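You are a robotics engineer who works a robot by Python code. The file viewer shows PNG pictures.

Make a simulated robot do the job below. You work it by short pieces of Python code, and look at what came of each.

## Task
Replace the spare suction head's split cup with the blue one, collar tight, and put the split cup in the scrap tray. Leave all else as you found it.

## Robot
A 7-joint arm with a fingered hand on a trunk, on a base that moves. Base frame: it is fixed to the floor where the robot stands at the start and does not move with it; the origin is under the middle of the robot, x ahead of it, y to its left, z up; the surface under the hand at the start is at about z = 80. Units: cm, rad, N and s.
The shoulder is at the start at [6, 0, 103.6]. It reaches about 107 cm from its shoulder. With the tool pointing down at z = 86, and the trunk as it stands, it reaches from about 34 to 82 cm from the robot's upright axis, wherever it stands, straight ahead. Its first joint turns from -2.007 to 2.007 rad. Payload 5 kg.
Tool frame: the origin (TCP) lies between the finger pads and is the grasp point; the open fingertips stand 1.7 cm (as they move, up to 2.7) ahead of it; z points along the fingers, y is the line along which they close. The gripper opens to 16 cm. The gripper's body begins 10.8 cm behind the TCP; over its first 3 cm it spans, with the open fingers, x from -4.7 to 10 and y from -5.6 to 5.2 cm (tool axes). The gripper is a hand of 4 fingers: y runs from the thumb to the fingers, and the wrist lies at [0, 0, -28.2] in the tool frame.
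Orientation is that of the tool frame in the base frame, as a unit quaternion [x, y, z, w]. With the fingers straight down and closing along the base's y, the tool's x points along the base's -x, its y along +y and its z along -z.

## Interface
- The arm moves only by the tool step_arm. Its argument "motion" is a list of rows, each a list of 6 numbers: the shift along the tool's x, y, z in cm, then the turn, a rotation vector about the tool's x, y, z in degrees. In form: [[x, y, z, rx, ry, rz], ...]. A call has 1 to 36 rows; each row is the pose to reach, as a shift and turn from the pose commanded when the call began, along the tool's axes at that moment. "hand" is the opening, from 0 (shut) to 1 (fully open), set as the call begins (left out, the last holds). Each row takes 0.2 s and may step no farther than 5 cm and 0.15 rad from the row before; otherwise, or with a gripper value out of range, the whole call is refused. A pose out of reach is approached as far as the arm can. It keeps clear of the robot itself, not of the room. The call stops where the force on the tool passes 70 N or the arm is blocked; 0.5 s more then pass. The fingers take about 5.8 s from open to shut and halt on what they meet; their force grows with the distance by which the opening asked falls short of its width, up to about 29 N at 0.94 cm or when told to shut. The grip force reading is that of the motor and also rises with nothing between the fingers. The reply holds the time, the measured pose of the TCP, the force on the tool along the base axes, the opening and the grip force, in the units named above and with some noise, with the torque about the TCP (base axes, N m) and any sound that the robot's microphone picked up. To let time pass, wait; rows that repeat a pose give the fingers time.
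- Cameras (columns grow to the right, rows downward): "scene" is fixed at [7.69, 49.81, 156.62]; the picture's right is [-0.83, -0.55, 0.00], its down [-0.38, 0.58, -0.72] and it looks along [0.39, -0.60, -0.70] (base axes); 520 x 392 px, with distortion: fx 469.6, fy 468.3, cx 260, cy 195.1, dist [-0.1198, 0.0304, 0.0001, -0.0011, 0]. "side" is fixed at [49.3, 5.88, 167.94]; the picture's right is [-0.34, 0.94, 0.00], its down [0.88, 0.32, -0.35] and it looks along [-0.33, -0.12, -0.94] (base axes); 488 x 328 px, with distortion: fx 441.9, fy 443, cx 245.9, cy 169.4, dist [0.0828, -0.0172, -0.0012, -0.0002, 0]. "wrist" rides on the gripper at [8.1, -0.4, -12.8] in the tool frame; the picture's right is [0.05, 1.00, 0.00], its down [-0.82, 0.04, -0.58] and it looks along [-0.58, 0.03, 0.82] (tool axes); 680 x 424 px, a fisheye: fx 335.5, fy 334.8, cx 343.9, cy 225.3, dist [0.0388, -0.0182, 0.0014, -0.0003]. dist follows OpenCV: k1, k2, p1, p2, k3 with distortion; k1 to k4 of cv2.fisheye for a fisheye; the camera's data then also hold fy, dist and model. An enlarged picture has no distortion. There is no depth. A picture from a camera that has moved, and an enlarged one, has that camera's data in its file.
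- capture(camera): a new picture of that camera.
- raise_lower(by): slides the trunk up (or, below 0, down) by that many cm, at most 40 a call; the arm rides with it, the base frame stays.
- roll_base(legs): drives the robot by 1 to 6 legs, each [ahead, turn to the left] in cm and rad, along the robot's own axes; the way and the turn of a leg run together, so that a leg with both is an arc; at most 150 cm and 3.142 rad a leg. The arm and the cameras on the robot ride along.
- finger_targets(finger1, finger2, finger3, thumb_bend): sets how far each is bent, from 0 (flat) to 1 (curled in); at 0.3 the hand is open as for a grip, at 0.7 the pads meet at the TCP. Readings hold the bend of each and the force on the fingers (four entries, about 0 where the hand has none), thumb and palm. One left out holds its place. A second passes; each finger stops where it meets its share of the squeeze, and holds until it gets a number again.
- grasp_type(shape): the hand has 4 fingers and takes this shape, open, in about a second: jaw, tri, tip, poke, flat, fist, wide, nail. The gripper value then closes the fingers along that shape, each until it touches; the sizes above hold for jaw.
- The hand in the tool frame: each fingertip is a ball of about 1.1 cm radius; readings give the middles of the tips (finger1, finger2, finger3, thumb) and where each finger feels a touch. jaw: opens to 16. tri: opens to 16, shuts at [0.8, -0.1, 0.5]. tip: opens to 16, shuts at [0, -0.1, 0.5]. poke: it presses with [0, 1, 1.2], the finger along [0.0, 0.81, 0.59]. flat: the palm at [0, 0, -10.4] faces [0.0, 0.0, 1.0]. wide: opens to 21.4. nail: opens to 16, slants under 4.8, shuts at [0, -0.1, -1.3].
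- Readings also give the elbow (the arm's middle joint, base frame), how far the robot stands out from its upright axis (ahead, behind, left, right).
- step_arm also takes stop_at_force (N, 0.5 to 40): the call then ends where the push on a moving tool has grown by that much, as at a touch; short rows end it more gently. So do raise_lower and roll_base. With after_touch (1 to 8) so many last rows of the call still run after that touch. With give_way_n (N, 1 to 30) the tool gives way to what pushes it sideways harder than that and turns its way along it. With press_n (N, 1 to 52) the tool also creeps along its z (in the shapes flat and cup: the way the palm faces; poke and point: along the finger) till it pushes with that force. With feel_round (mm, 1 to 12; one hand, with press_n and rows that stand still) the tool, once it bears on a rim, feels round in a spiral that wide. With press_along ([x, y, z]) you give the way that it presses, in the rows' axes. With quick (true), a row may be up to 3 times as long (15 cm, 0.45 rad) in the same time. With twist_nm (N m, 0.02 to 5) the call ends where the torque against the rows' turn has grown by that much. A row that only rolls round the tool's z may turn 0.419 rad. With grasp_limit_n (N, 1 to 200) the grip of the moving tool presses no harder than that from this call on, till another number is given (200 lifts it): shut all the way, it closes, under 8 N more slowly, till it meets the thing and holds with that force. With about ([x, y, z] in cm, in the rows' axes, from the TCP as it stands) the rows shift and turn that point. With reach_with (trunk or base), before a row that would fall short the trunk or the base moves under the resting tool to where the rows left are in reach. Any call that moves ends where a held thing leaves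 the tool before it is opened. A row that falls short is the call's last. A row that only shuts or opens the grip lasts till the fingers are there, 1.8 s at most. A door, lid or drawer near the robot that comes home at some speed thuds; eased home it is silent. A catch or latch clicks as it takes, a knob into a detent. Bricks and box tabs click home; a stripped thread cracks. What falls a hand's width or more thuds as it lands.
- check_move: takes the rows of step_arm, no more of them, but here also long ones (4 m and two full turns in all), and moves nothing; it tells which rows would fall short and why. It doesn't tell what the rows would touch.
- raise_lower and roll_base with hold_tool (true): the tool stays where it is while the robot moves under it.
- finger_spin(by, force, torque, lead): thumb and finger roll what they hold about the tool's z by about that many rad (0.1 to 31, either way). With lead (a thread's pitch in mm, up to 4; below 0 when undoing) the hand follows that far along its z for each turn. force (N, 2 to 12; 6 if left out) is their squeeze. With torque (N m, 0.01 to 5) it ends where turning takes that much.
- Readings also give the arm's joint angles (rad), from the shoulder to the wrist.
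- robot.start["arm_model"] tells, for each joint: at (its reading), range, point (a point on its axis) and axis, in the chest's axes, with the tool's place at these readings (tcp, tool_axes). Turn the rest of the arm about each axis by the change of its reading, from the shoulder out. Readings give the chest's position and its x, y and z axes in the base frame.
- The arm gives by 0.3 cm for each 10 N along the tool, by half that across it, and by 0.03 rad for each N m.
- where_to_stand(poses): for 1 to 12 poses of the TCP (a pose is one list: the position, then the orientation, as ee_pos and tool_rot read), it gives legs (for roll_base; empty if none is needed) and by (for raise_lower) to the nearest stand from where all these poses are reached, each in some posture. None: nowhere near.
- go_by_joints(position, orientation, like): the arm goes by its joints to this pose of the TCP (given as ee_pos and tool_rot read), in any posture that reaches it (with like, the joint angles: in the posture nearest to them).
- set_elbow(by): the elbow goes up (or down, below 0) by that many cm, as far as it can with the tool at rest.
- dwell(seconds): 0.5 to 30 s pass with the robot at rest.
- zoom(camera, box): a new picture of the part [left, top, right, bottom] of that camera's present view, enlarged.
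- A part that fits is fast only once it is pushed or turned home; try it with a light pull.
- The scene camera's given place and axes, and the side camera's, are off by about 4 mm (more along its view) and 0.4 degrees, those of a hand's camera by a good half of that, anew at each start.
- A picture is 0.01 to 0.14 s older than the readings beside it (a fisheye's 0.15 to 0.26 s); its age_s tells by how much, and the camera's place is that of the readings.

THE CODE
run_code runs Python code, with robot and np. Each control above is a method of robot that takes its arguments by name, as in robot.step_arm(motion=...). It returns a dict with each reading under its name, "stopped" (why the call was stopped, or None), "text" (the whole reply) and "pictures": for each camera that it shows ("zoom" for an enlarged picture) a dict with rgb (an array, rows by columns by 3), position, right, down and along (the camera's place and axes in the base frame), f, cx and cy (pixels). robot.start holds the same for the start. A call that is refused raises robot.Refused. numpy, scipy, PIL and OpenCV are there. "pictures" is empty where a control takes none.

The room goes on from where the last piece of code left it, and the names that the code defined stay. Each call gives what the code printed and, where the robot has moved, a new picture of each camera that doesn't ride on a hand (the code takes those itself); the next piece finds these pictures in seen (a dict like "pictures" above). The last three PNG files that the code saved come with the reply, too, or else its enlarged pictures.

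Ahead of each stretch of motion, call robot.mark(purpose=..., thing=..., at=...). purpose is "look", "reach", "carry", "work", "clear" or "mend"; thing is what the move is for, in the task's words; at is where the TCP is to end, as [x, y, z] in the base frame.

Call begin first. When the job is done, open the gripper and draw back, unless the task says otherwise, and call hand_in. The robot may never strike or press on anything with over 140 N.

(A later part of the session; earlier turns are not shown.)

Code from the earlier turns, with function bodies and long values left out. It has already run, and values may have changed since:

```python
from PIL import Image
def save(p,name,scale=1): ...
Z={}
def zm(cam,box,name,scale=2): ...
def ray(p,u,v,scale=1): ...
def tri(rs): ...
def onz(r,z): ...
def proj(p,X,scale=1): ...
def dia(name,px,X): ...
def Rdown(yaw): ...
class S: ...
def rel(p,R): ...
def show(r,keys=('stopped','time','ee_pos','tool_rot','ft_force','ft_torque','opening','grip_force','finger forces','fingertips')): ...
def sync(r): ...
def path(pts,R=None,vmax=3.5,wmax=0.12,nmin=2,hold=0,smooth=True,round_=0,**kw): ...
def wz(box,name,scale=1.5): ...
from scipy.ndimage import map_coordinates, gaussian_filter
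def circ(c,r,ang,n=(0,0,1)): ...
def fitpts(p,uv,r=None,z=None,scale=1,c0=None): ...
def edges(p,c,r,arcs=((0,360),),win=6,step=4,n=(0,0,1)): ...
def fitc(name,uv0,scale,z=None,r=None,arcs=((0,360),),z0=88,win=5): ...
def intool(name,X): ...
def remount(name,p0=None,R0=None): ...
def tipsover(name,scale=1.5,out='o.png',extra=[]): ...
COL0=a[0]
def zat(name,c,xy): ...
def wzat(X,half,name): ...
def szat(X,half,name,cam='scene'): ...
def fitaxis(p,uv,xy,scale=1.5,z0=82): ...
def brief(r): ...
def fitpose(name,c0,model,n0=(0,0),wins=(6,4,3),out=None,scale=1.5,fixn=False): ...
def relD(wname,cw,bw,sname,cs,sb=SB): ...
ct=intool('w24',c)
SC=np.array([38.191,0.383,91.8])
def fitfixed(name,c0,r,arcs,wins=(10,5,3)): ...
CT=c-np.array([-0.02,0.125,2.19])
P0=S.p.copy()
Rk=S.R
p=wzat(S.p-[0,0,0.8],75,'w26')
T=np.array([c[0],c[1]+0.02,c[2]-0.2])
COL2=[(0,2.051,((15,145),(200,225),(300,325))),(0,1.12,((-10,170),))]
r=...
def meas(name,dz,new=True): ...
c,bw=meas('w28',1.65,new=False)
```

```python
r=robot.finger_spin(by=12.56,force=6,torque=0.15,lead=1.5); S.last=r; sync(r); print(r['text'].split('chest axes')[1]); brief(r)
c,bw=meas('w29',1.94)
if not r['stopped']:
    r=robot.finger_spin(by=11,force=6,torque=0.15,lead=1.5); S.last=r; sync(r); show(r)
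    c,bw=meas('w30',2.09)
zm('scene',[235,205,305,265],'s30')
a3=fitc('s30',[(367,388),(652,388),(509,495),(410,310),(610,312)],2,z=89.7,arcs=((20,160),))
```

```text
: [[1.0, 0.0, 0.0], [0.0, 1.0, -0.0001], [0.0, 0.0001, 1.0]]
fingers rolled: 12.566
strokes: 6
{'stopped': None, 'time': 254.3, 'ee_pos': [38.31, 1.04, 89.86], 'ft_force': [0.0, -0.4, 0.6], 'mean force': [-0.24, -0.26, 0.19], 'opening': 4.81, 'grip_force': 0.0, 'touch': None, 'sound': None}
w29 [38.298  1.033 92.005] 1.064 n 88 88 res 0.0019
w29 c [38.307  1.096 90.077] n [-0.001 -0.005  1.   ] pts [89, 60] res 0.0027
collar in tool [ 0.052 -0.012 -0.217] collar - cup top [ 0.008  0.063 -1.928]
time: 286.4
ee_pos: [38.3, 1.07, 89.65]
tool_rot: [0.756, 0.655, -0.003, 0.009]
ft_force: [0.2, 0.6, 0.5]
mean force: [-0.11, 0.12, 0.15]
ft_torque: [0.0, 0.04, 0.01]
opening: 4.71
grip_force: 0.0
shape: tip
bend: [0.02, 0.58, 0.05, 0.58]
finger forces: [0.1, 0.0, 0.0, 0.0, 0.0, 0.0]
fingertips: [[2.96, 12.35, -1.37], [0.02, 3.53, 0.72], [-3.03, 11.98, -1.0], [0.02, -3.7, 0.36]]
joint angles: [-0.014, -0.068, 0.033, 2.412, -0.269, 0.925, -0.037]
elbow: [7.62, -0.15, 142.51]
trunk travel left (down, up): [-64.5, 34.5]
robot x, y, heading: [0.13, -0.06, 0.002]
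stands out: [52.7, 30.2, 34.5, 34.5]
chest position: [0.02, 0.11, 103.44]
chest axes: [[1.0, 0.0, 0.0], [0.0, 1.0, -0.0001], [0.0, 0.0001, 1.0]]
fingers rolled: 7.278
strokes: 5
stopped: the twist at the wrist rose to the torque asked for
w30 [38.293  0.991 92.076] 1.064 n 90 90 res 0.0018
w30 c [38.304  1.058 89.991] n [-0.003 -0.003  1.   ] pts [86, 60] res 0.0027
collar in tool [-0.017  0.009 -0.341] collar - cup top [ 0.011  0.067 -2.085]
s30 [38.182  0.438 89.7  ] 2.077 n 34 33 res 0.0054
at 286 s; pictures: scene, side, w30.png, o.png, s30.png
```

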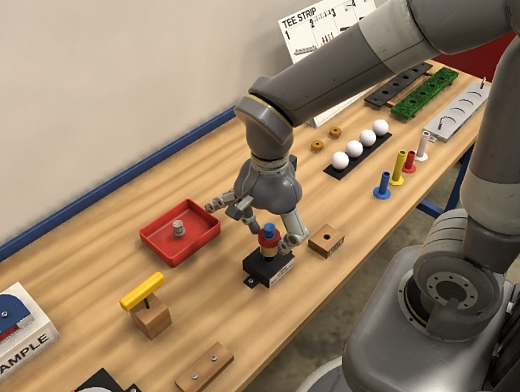

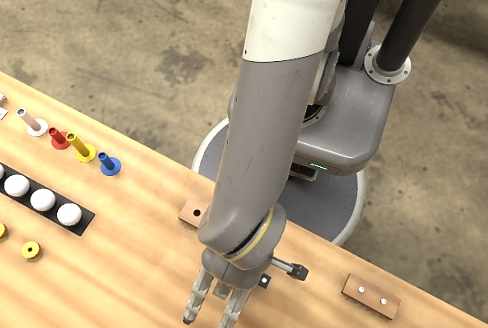

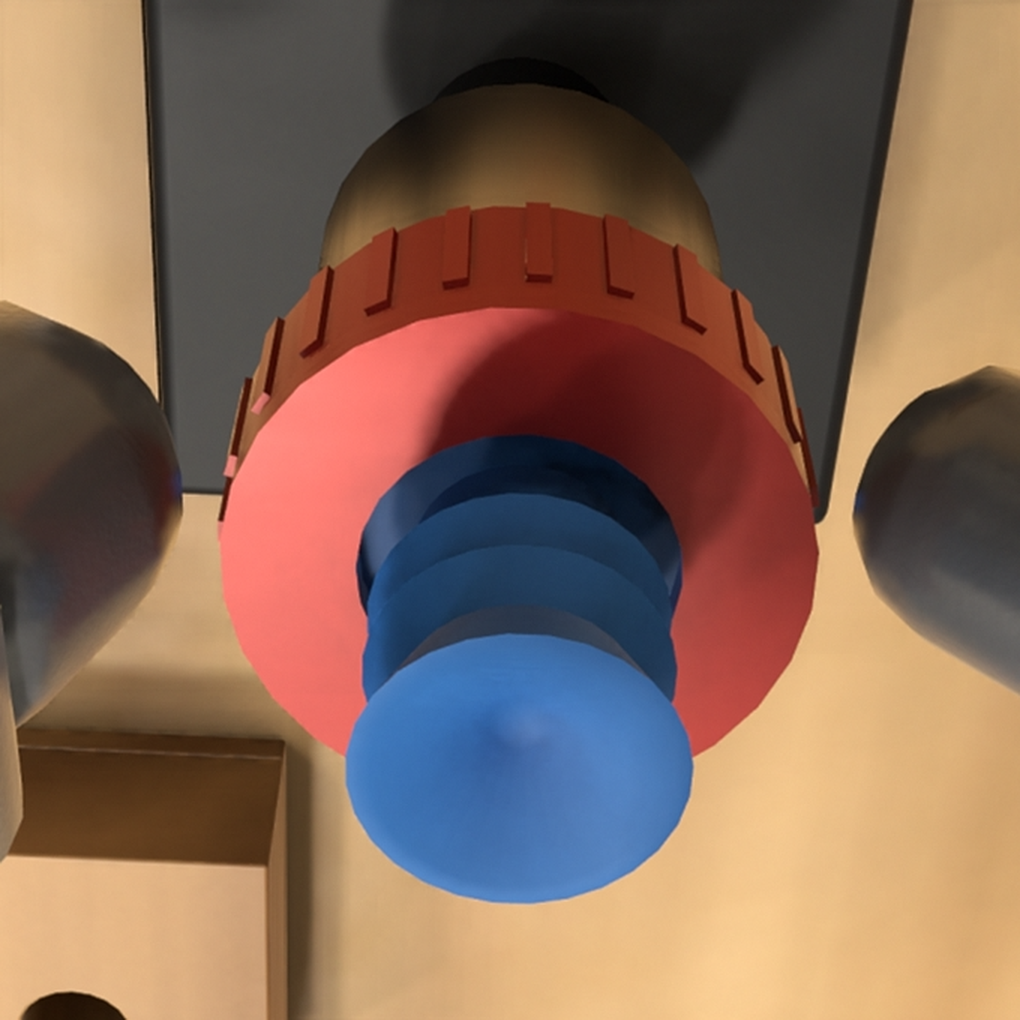

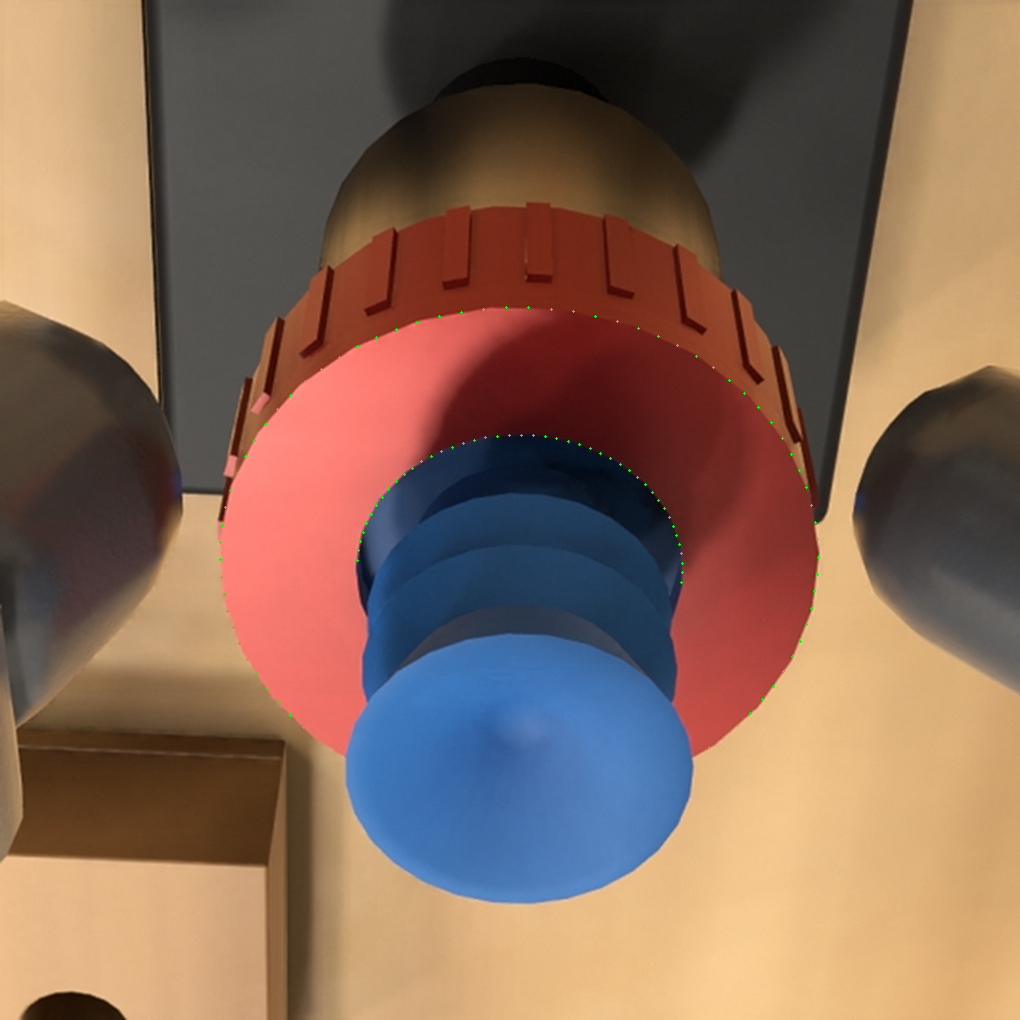

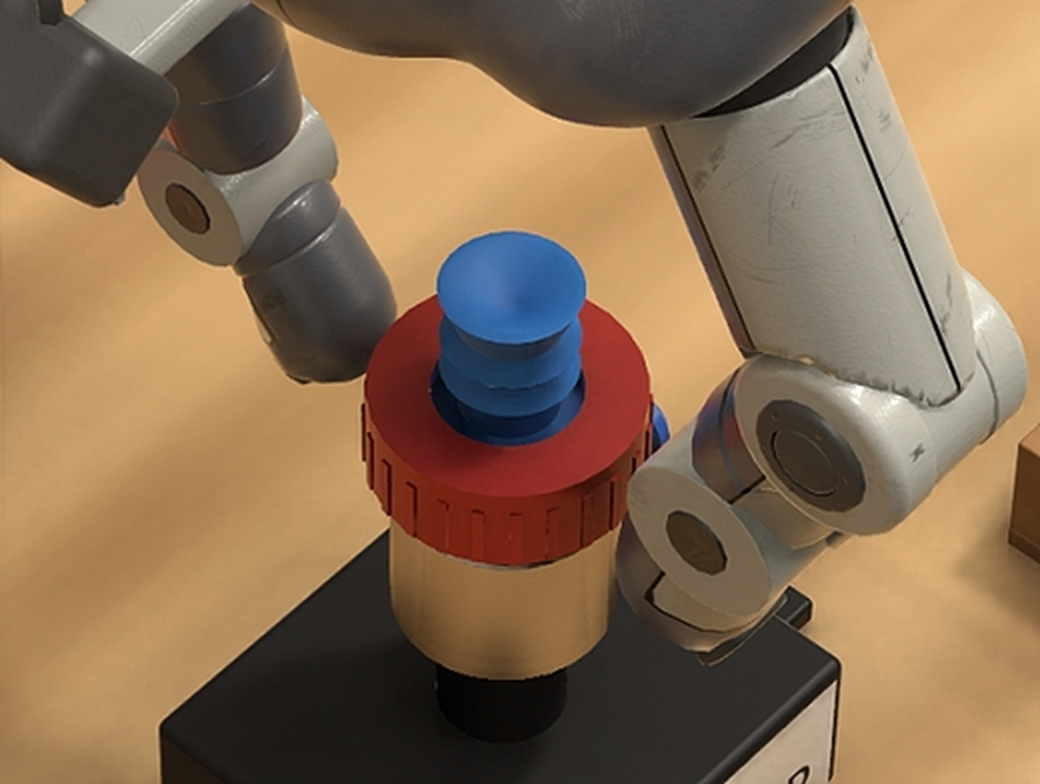

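```python
def ribphase(name,c,n=(0,0,1),a0=30,a1=130):
    p=Z[name]; im=np.asarray(p['rgb'],float).sum(2)
    ang=np.arange(a0,a1,0.1); rows=[]
    for dz in np.arange(-0.1,-1.6,-0.01):
        uv=proj(p,circ(np.array(c)+[0,0,dz],2.11,np.radians(ang)))
        rows.append(np.stack([map_coordinates(np.asarray(p['rgb'],float)[:,:,k],[uv[:,1],uv[:,0]],order=1) for k in range(3)],1))
    return np.array(rows)
mod=[(0,2.051,((-55,215),)),(0,1.12,((-10,170),))]
c2,_=fitpose('w2_head',COL0,mod)
U=np.vstack([ribphase('w2_head',c2),ribphase('w30',c)])
Image.fromarray(np.clip(U*1.6,0,255).astype(np.uint8)).save('o.png')
zm('scene',[245,215,295,275],'s31')
for nm in ('s_head','s31'):
    fitfixed(nm,[38.18,0.44,89.7],2.065,((-20,255),),wins=(3,2)); fitfixed(nm,[38.18,0.44,89.7],1.128,((60,180),),wins=(3,2))
Image.fromarray(np.hstack([Z['s_head']['rgb'][40:300,160:350],Z['s31']['rgb'][40:300,160:350]]).astype(np.uint8)).resize((1330,910),Image.LANCZOS).save('o2.png')
```

```text
w2_head c [38.281  0.922 89.901] n [-0.003 -0.004  1.   ] pts [89, 60] res 0.0026
s_head [38.177  0.445 89.7  ] 81 0.003
s_head [38.175  0.442 89.7  ] 40 0.0012
s31 [38.175  0.447 89.7  ] 86 0.0028
s31 [38.171  0.443 89.7  ] 40 0.0031
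at 286 s; pictures: o.png, s31.png, o2.png
```

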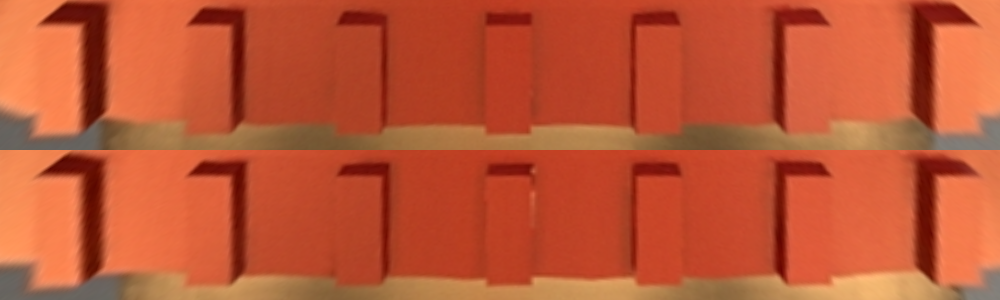

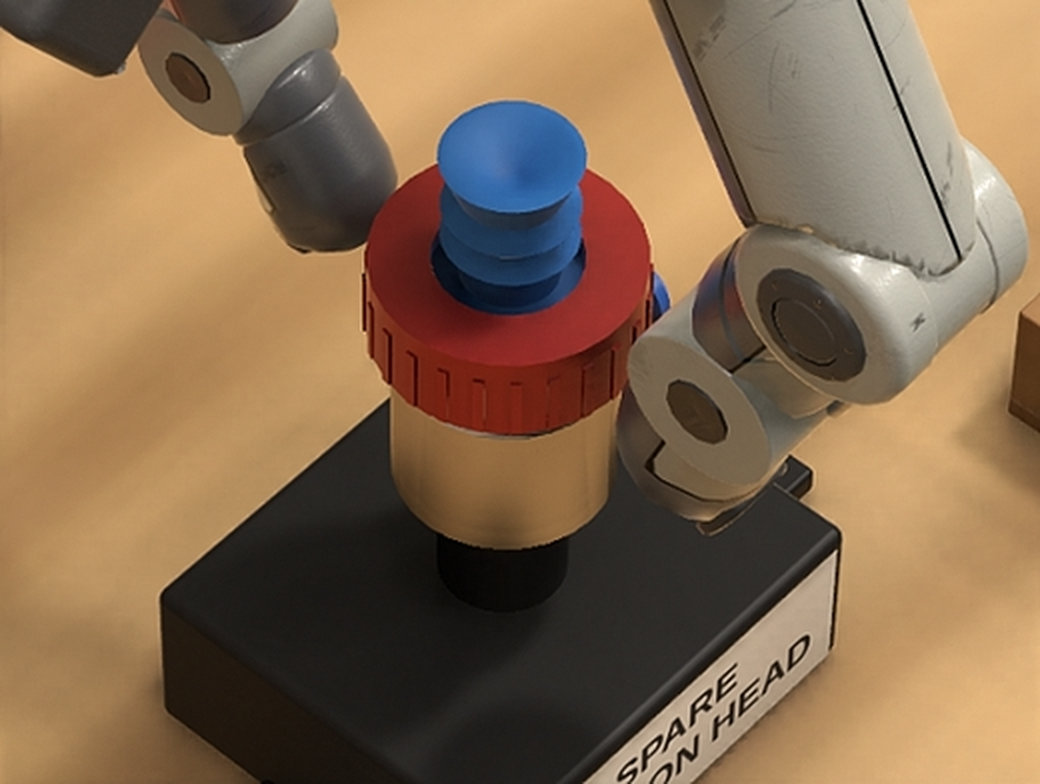

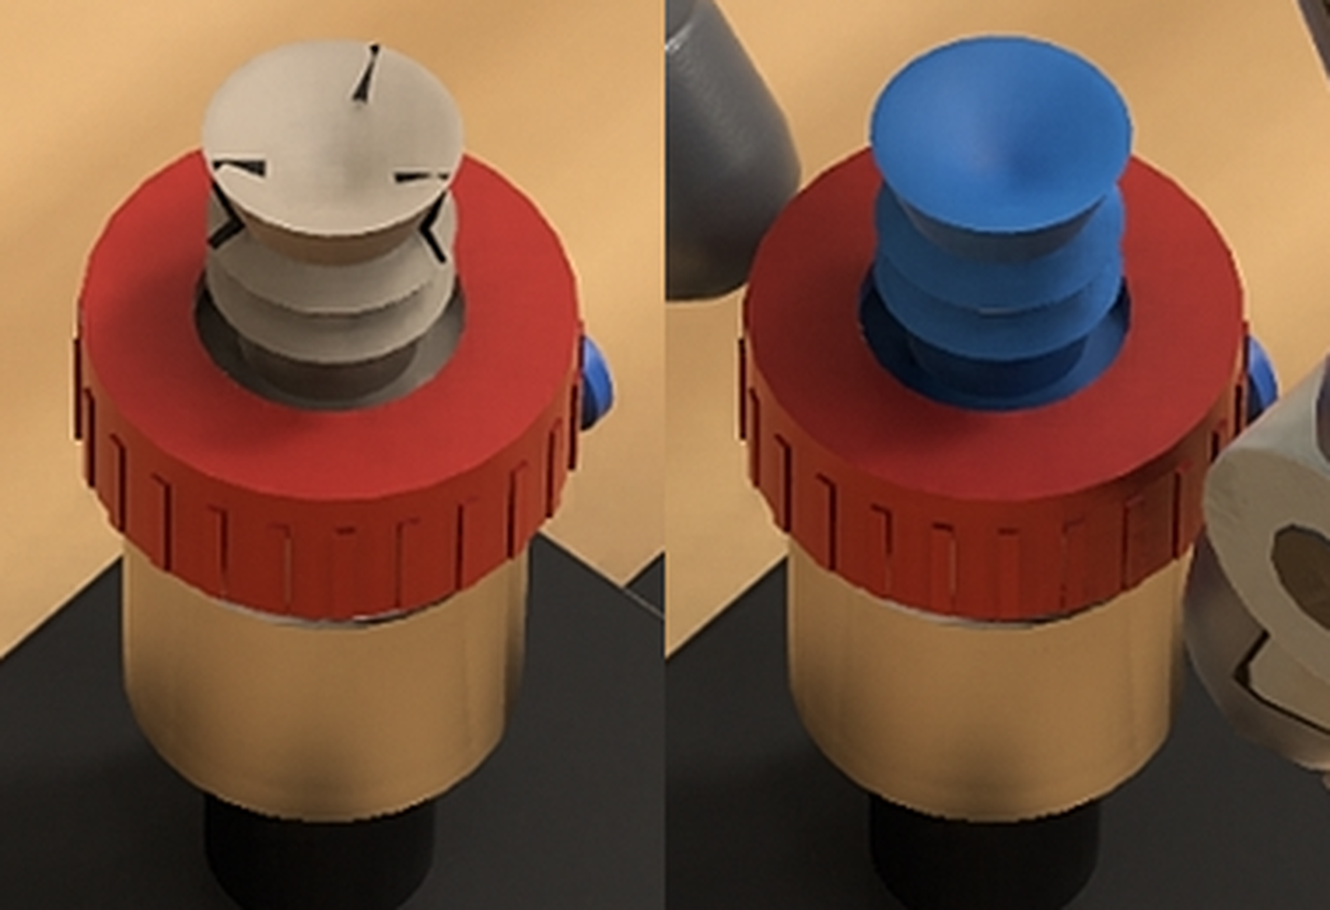

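```python
robot.mark(purpose='work',thing='collar',at=[float(x) for x in S.p])
r=robot.step_arm(motion=[[0,0,0,0,0,0]],hand=0,grasp_limit_n=14); S.last=r; brief(r); print(r['ft_torque'])
r=robot.step_arm(motion=[[0,0,0,0,0,0.8*i] for i in range(1,26)],twist_nm=0.3); S.last=r; show(r); sync(r)
zm('scene',[245,215,295,275],'s32')
Image.fromarray(np.hstack([Z['s31']['rgb'][40:300,160:350],Z['s32']['rgb'][40:300,160:350]]).astype(np.uint8)).resize((1330,910),Image.LANCZOS).save('o2.png')
```

```text
{'stopped': None, 'time': 287.7, 'ee_pos': [38.3, 1.07, 89.6], 'ft_force': [-0.3, -0.2, 0.9], 'mean force': [0.33, -0.17, -0.17], 'opening': 3.39, 'grip_force': 14.0, 'touch': [None, [-0.06, 2.07, 0.65], None, [0.1, -1.96, 0.35]], 'sound': None}
[0.01, 0.0, 0.05]
time: 293.6
ee_pos: [38.29, 1.07, 89.6]
tool_rot: [0.824, 0.566, -0.004, 0.007]
ft_force: [-0.9, -0.2, 0.5]
ft_torque: [0.0, -0.03, 0.25]
opening: 3.33
grip_force: 14.4
shape: tip
bend: [0.27, 0.61, 0.26, 0.62]
finger forces: [0.0, 14.2, 0.1, 0.0, 14.2, 0.0]
fingertips: [[2.98, 9.54, 0.37], [0.07, 2.86, 0.61], [-3.03, 9.61, 0.42], [0.0, -2.94, 0.41]]
touch: [-, [-0.09, 1.97, 0.6], -, [0.11, -2.05, 0.42]]
joint angles: [-0.003, -0.065, 0.042, 2.409, -0.265, 0.927, 0.18]
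elbow: [7.46, 0.3, 142.55]
joints allow a turn about the tool's z of: [2.793, -3.142]
trunk travel left (down, up): [-64.5, 34.5]
robot x, y, heading: [0.13, -0.06, 0.002]
stands out: [49.8, 30.2, 34.5, 34.5]
chest position: [0.02, 0.1, 103.45]
chest axes: [[1.0, 0.0, 0.0], [0.0, 1.0, 0.0], [0.0, 0.0, 1.0]]
stopped in row 19: the torque grew by the amount asked; the commanded pose is now the measured one
at 294 s; pictures: scene, side, s32.png, o2.png
```

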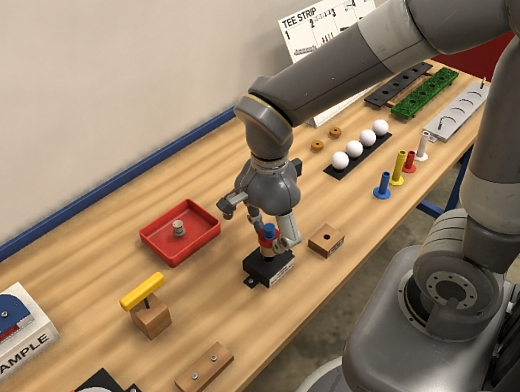

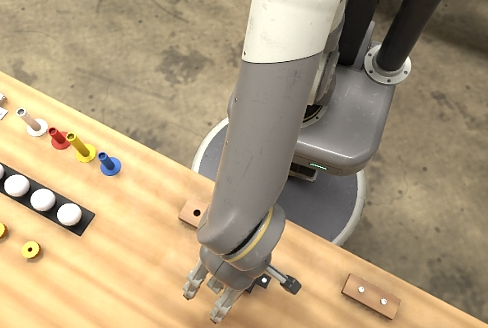

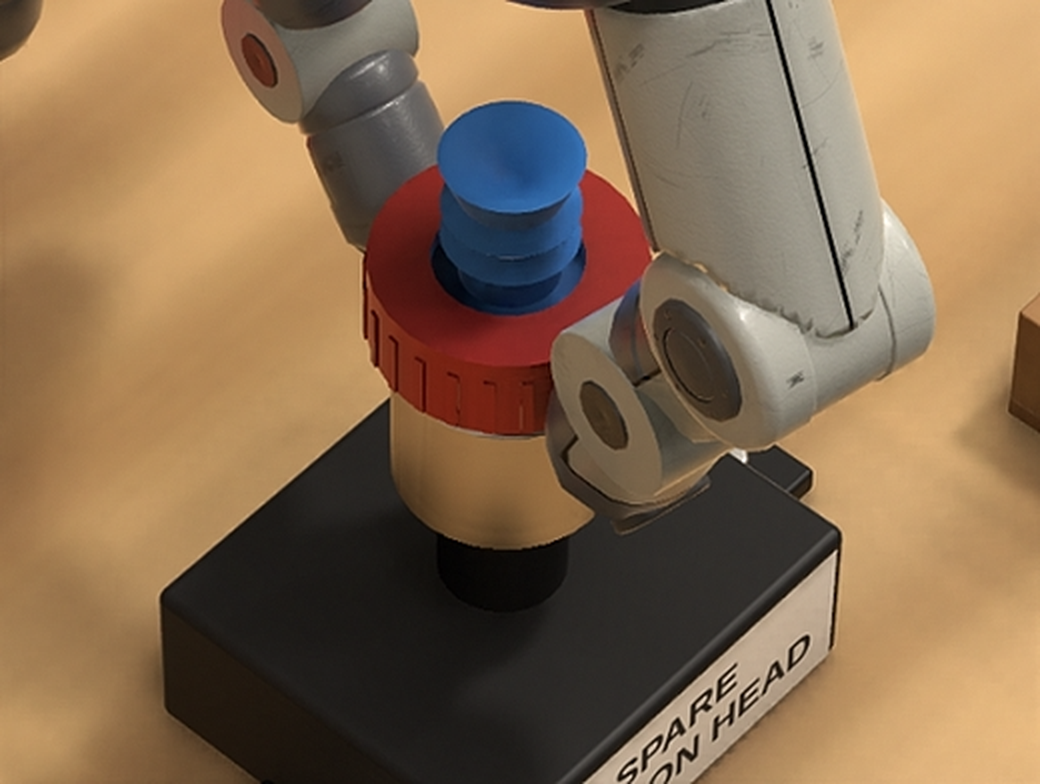

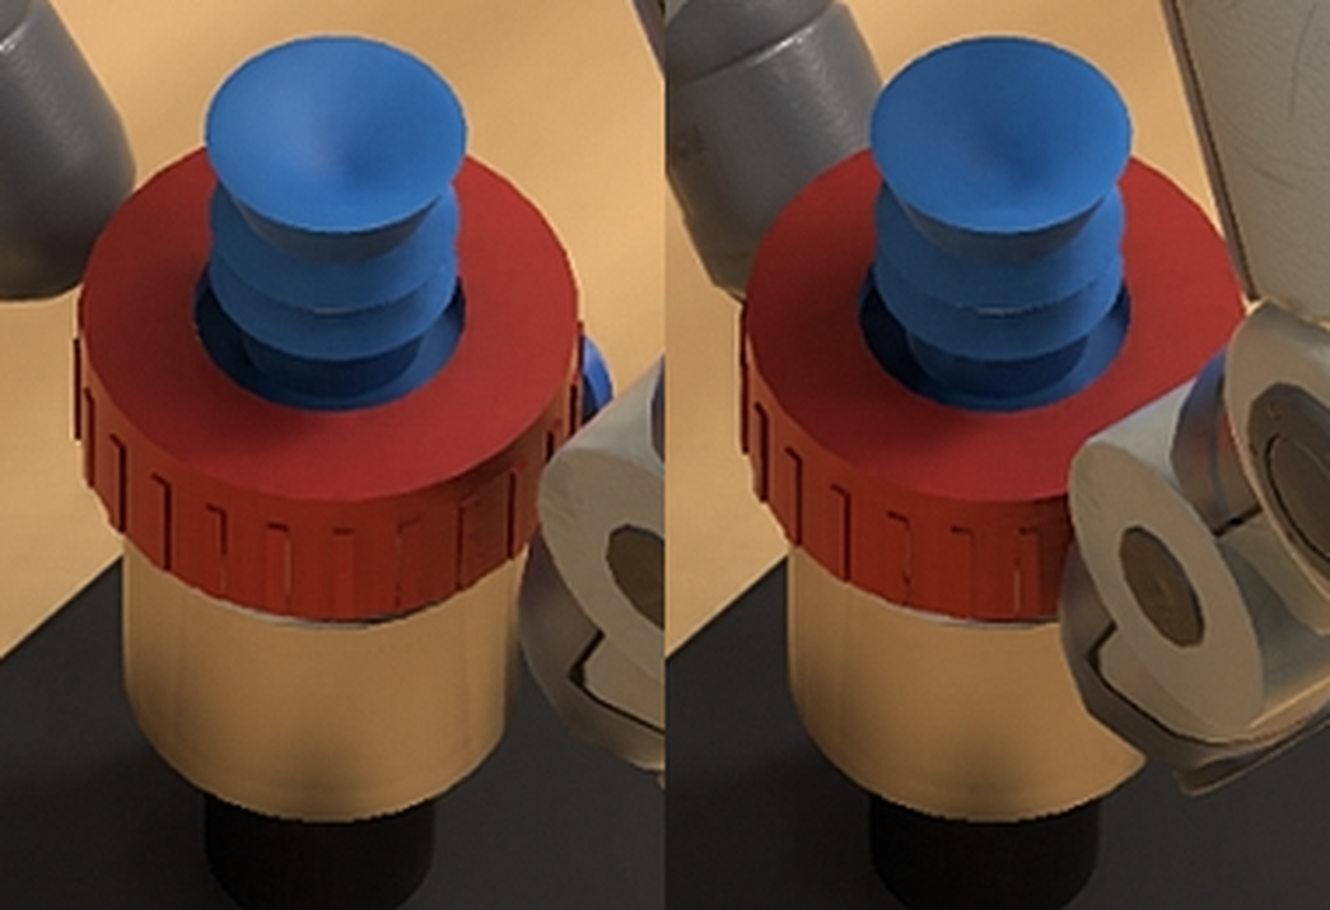

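```python
robot.mark(purpose='clear',thing='collar',at=[43,12,106])
r=robot.step_arm(motion=[[0,0,0,0,0,0]],hand=0.36); S.last=r; brief(r)
r=path([[S.p[0],S.p[1],101],[43,12,106]],Rdown(-95),round_=5,vmax=2.6,hand=0.8); show(r)
zm('scene',[245,215,295,275],'s33')
fitfixed('s33',[38.18,0.44,89.7],2.065,((-20,255),),wins=(3,2)); fitfixed('s33',SC,1.07,((0,360),),wins=(3,2))
p=robot.capture(camera='wrist')['pictures']['wrist']; save(p,'w.png',1.5)
now=robot.capture(camera='scene')['pictures']['scene']
Image.fromarray(np.hstack([robot.start['pictures']['scene']['rgb'],now['rgb']]).astype(np.uint8)).resize((1560,588),Image.LANCZOS).save('o2.png')
```

```text
{'stopped': None, 'time': 295.1, 'ee_pos': [38.4, 1.1, 89.61], 'ft_force': [0.1, -0.6, 0.4], 'mean force': [-0.12, -0.22, 0.17], 'opening': 5.61, 'grip_force': 0.1, 'touch': None, 'sound': None}
time: 298.3
ee_pos: [43.13, 11.96, 105.89]
tool_rot: [0.741, 0.671, -0.003, 0.0]
ft_force: [-0.2, 1.1, 0.0]
ft_torque: [0.0, 0.0, 0.0]
opening: 12.72
grip_force: 0.1
shape: tip
bend: [0.02, 0.38, 0.02, 0.38]
finger forces: [0.0, 0.0, 0.0, 0.0, 0.0, 0.1]
fingertips: [[3.05, 12.56, -1.5], [0.07, 7.42, 0.6], [-2.99, 12.51, -1.51], [-0.02, -7.75, 0.41]]
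joint angles: [-0.131, -0.089, 0.173, 1.97, -0.422, 1.499, -0.04]
elbow: [6.23, 0.8, 142.72]
joints allow a turn about the tool's z of: [2.967, -2.967]
trunk travel left (down, up): [-64.5, 34.5]
robot x, y, heading: [0.13, -0.06, 0.002]
stands out: [57.4, 30.2, 34.5, 34.5]
chest position: [0.01, 0.1, 103.44]
chest axes: [[1.0, 0.0, 0.0001], [0.0, 1.0, 0.0], [-0.0001, 0.0, 1.0]]
s33 [38.173  0.447 89.7  ] 82 0.0031
s33 [38.187  0.383 91.8  ] 118 0.001
at 298 s; pictures: scene, side, s33.png, w.png, o2.png
```

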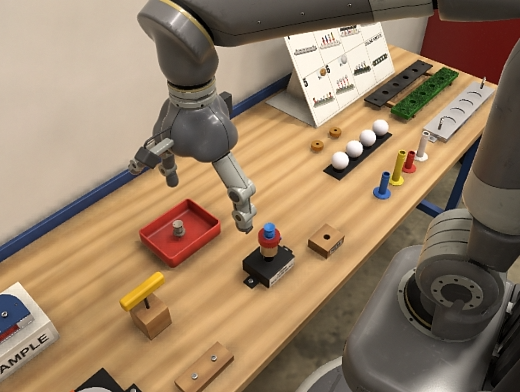

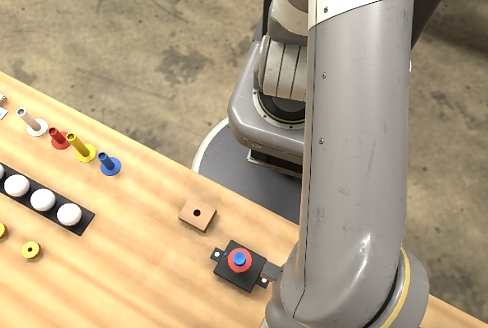

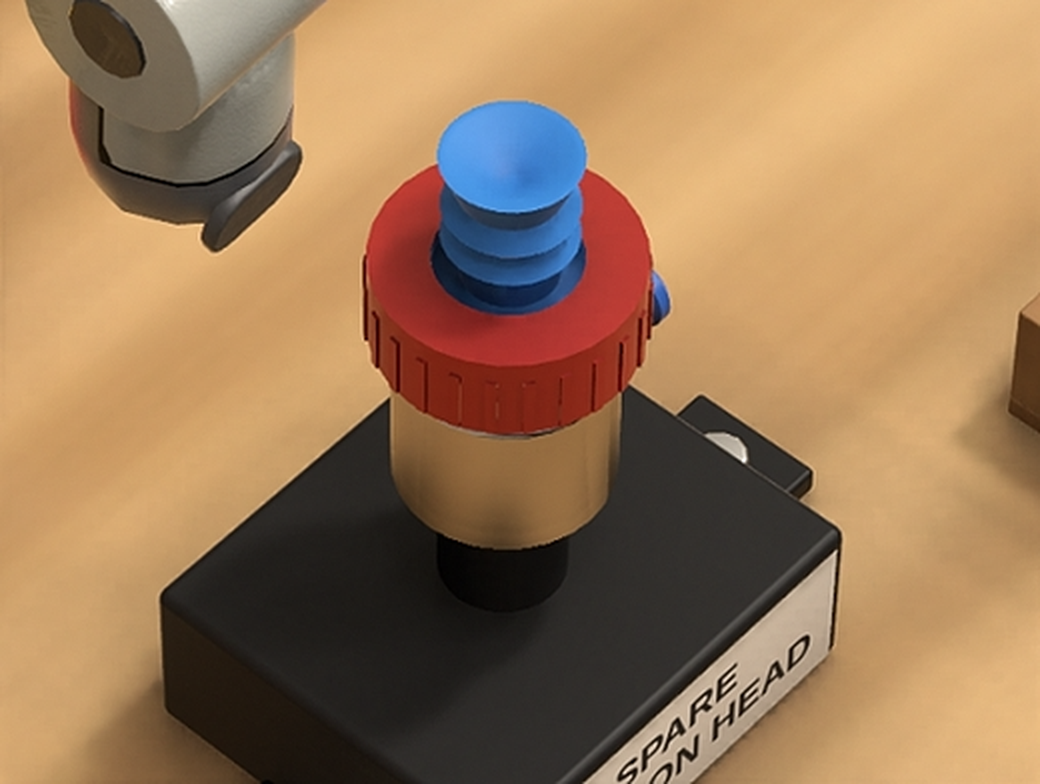

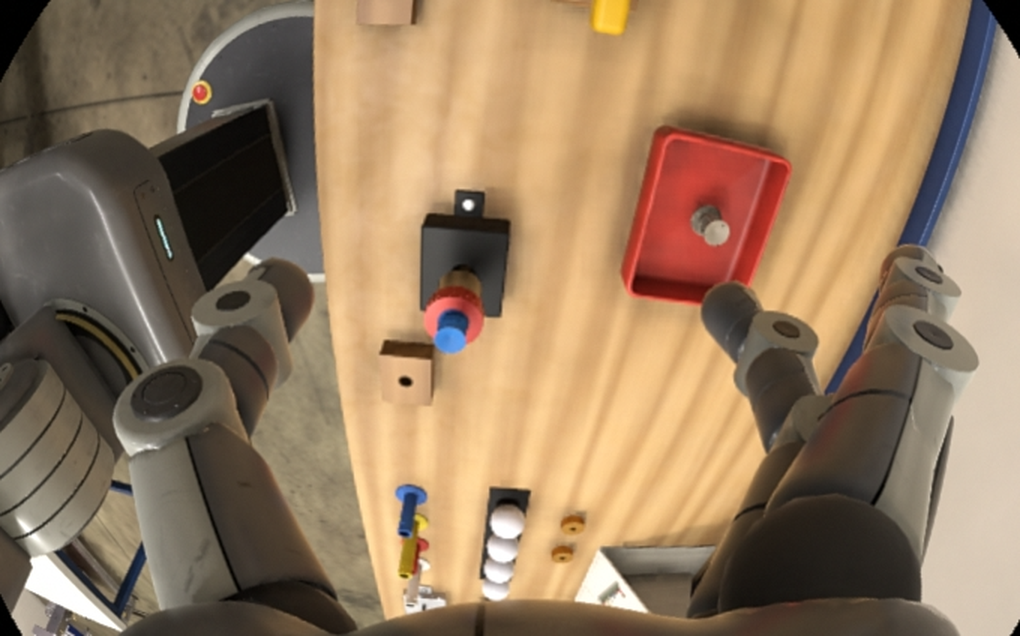

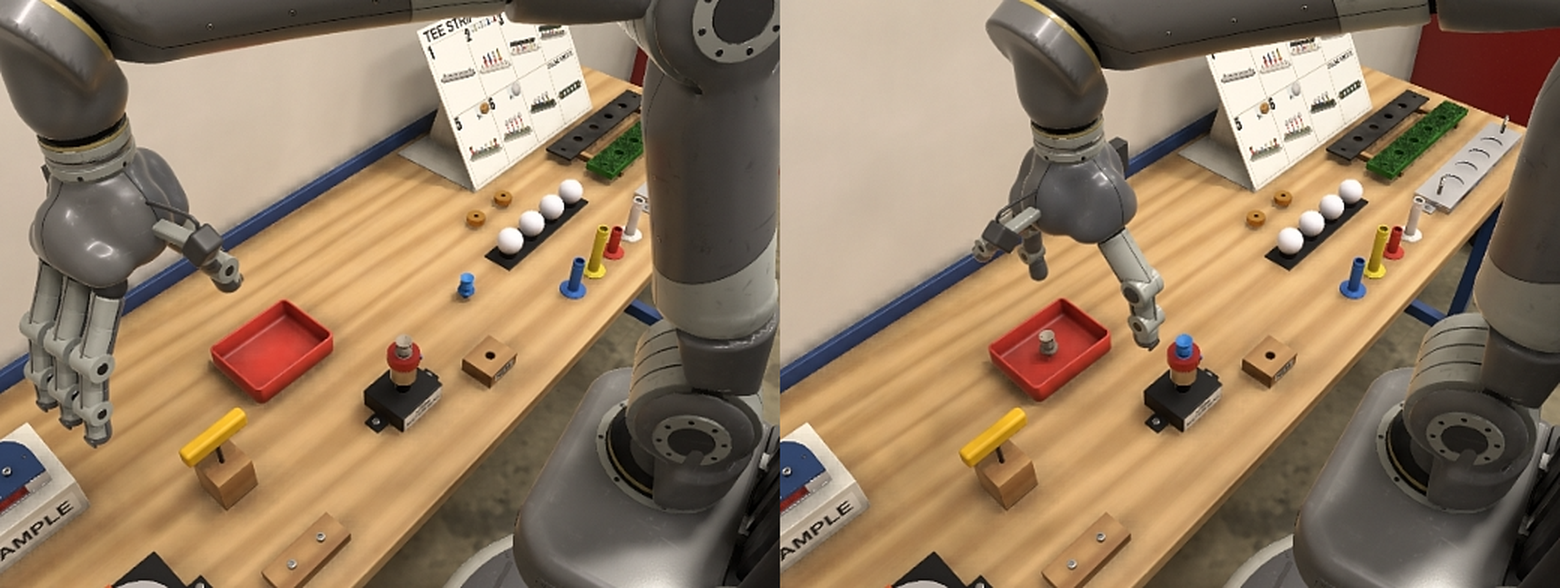

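Request:
hand_in()

```text
Handed in.
```

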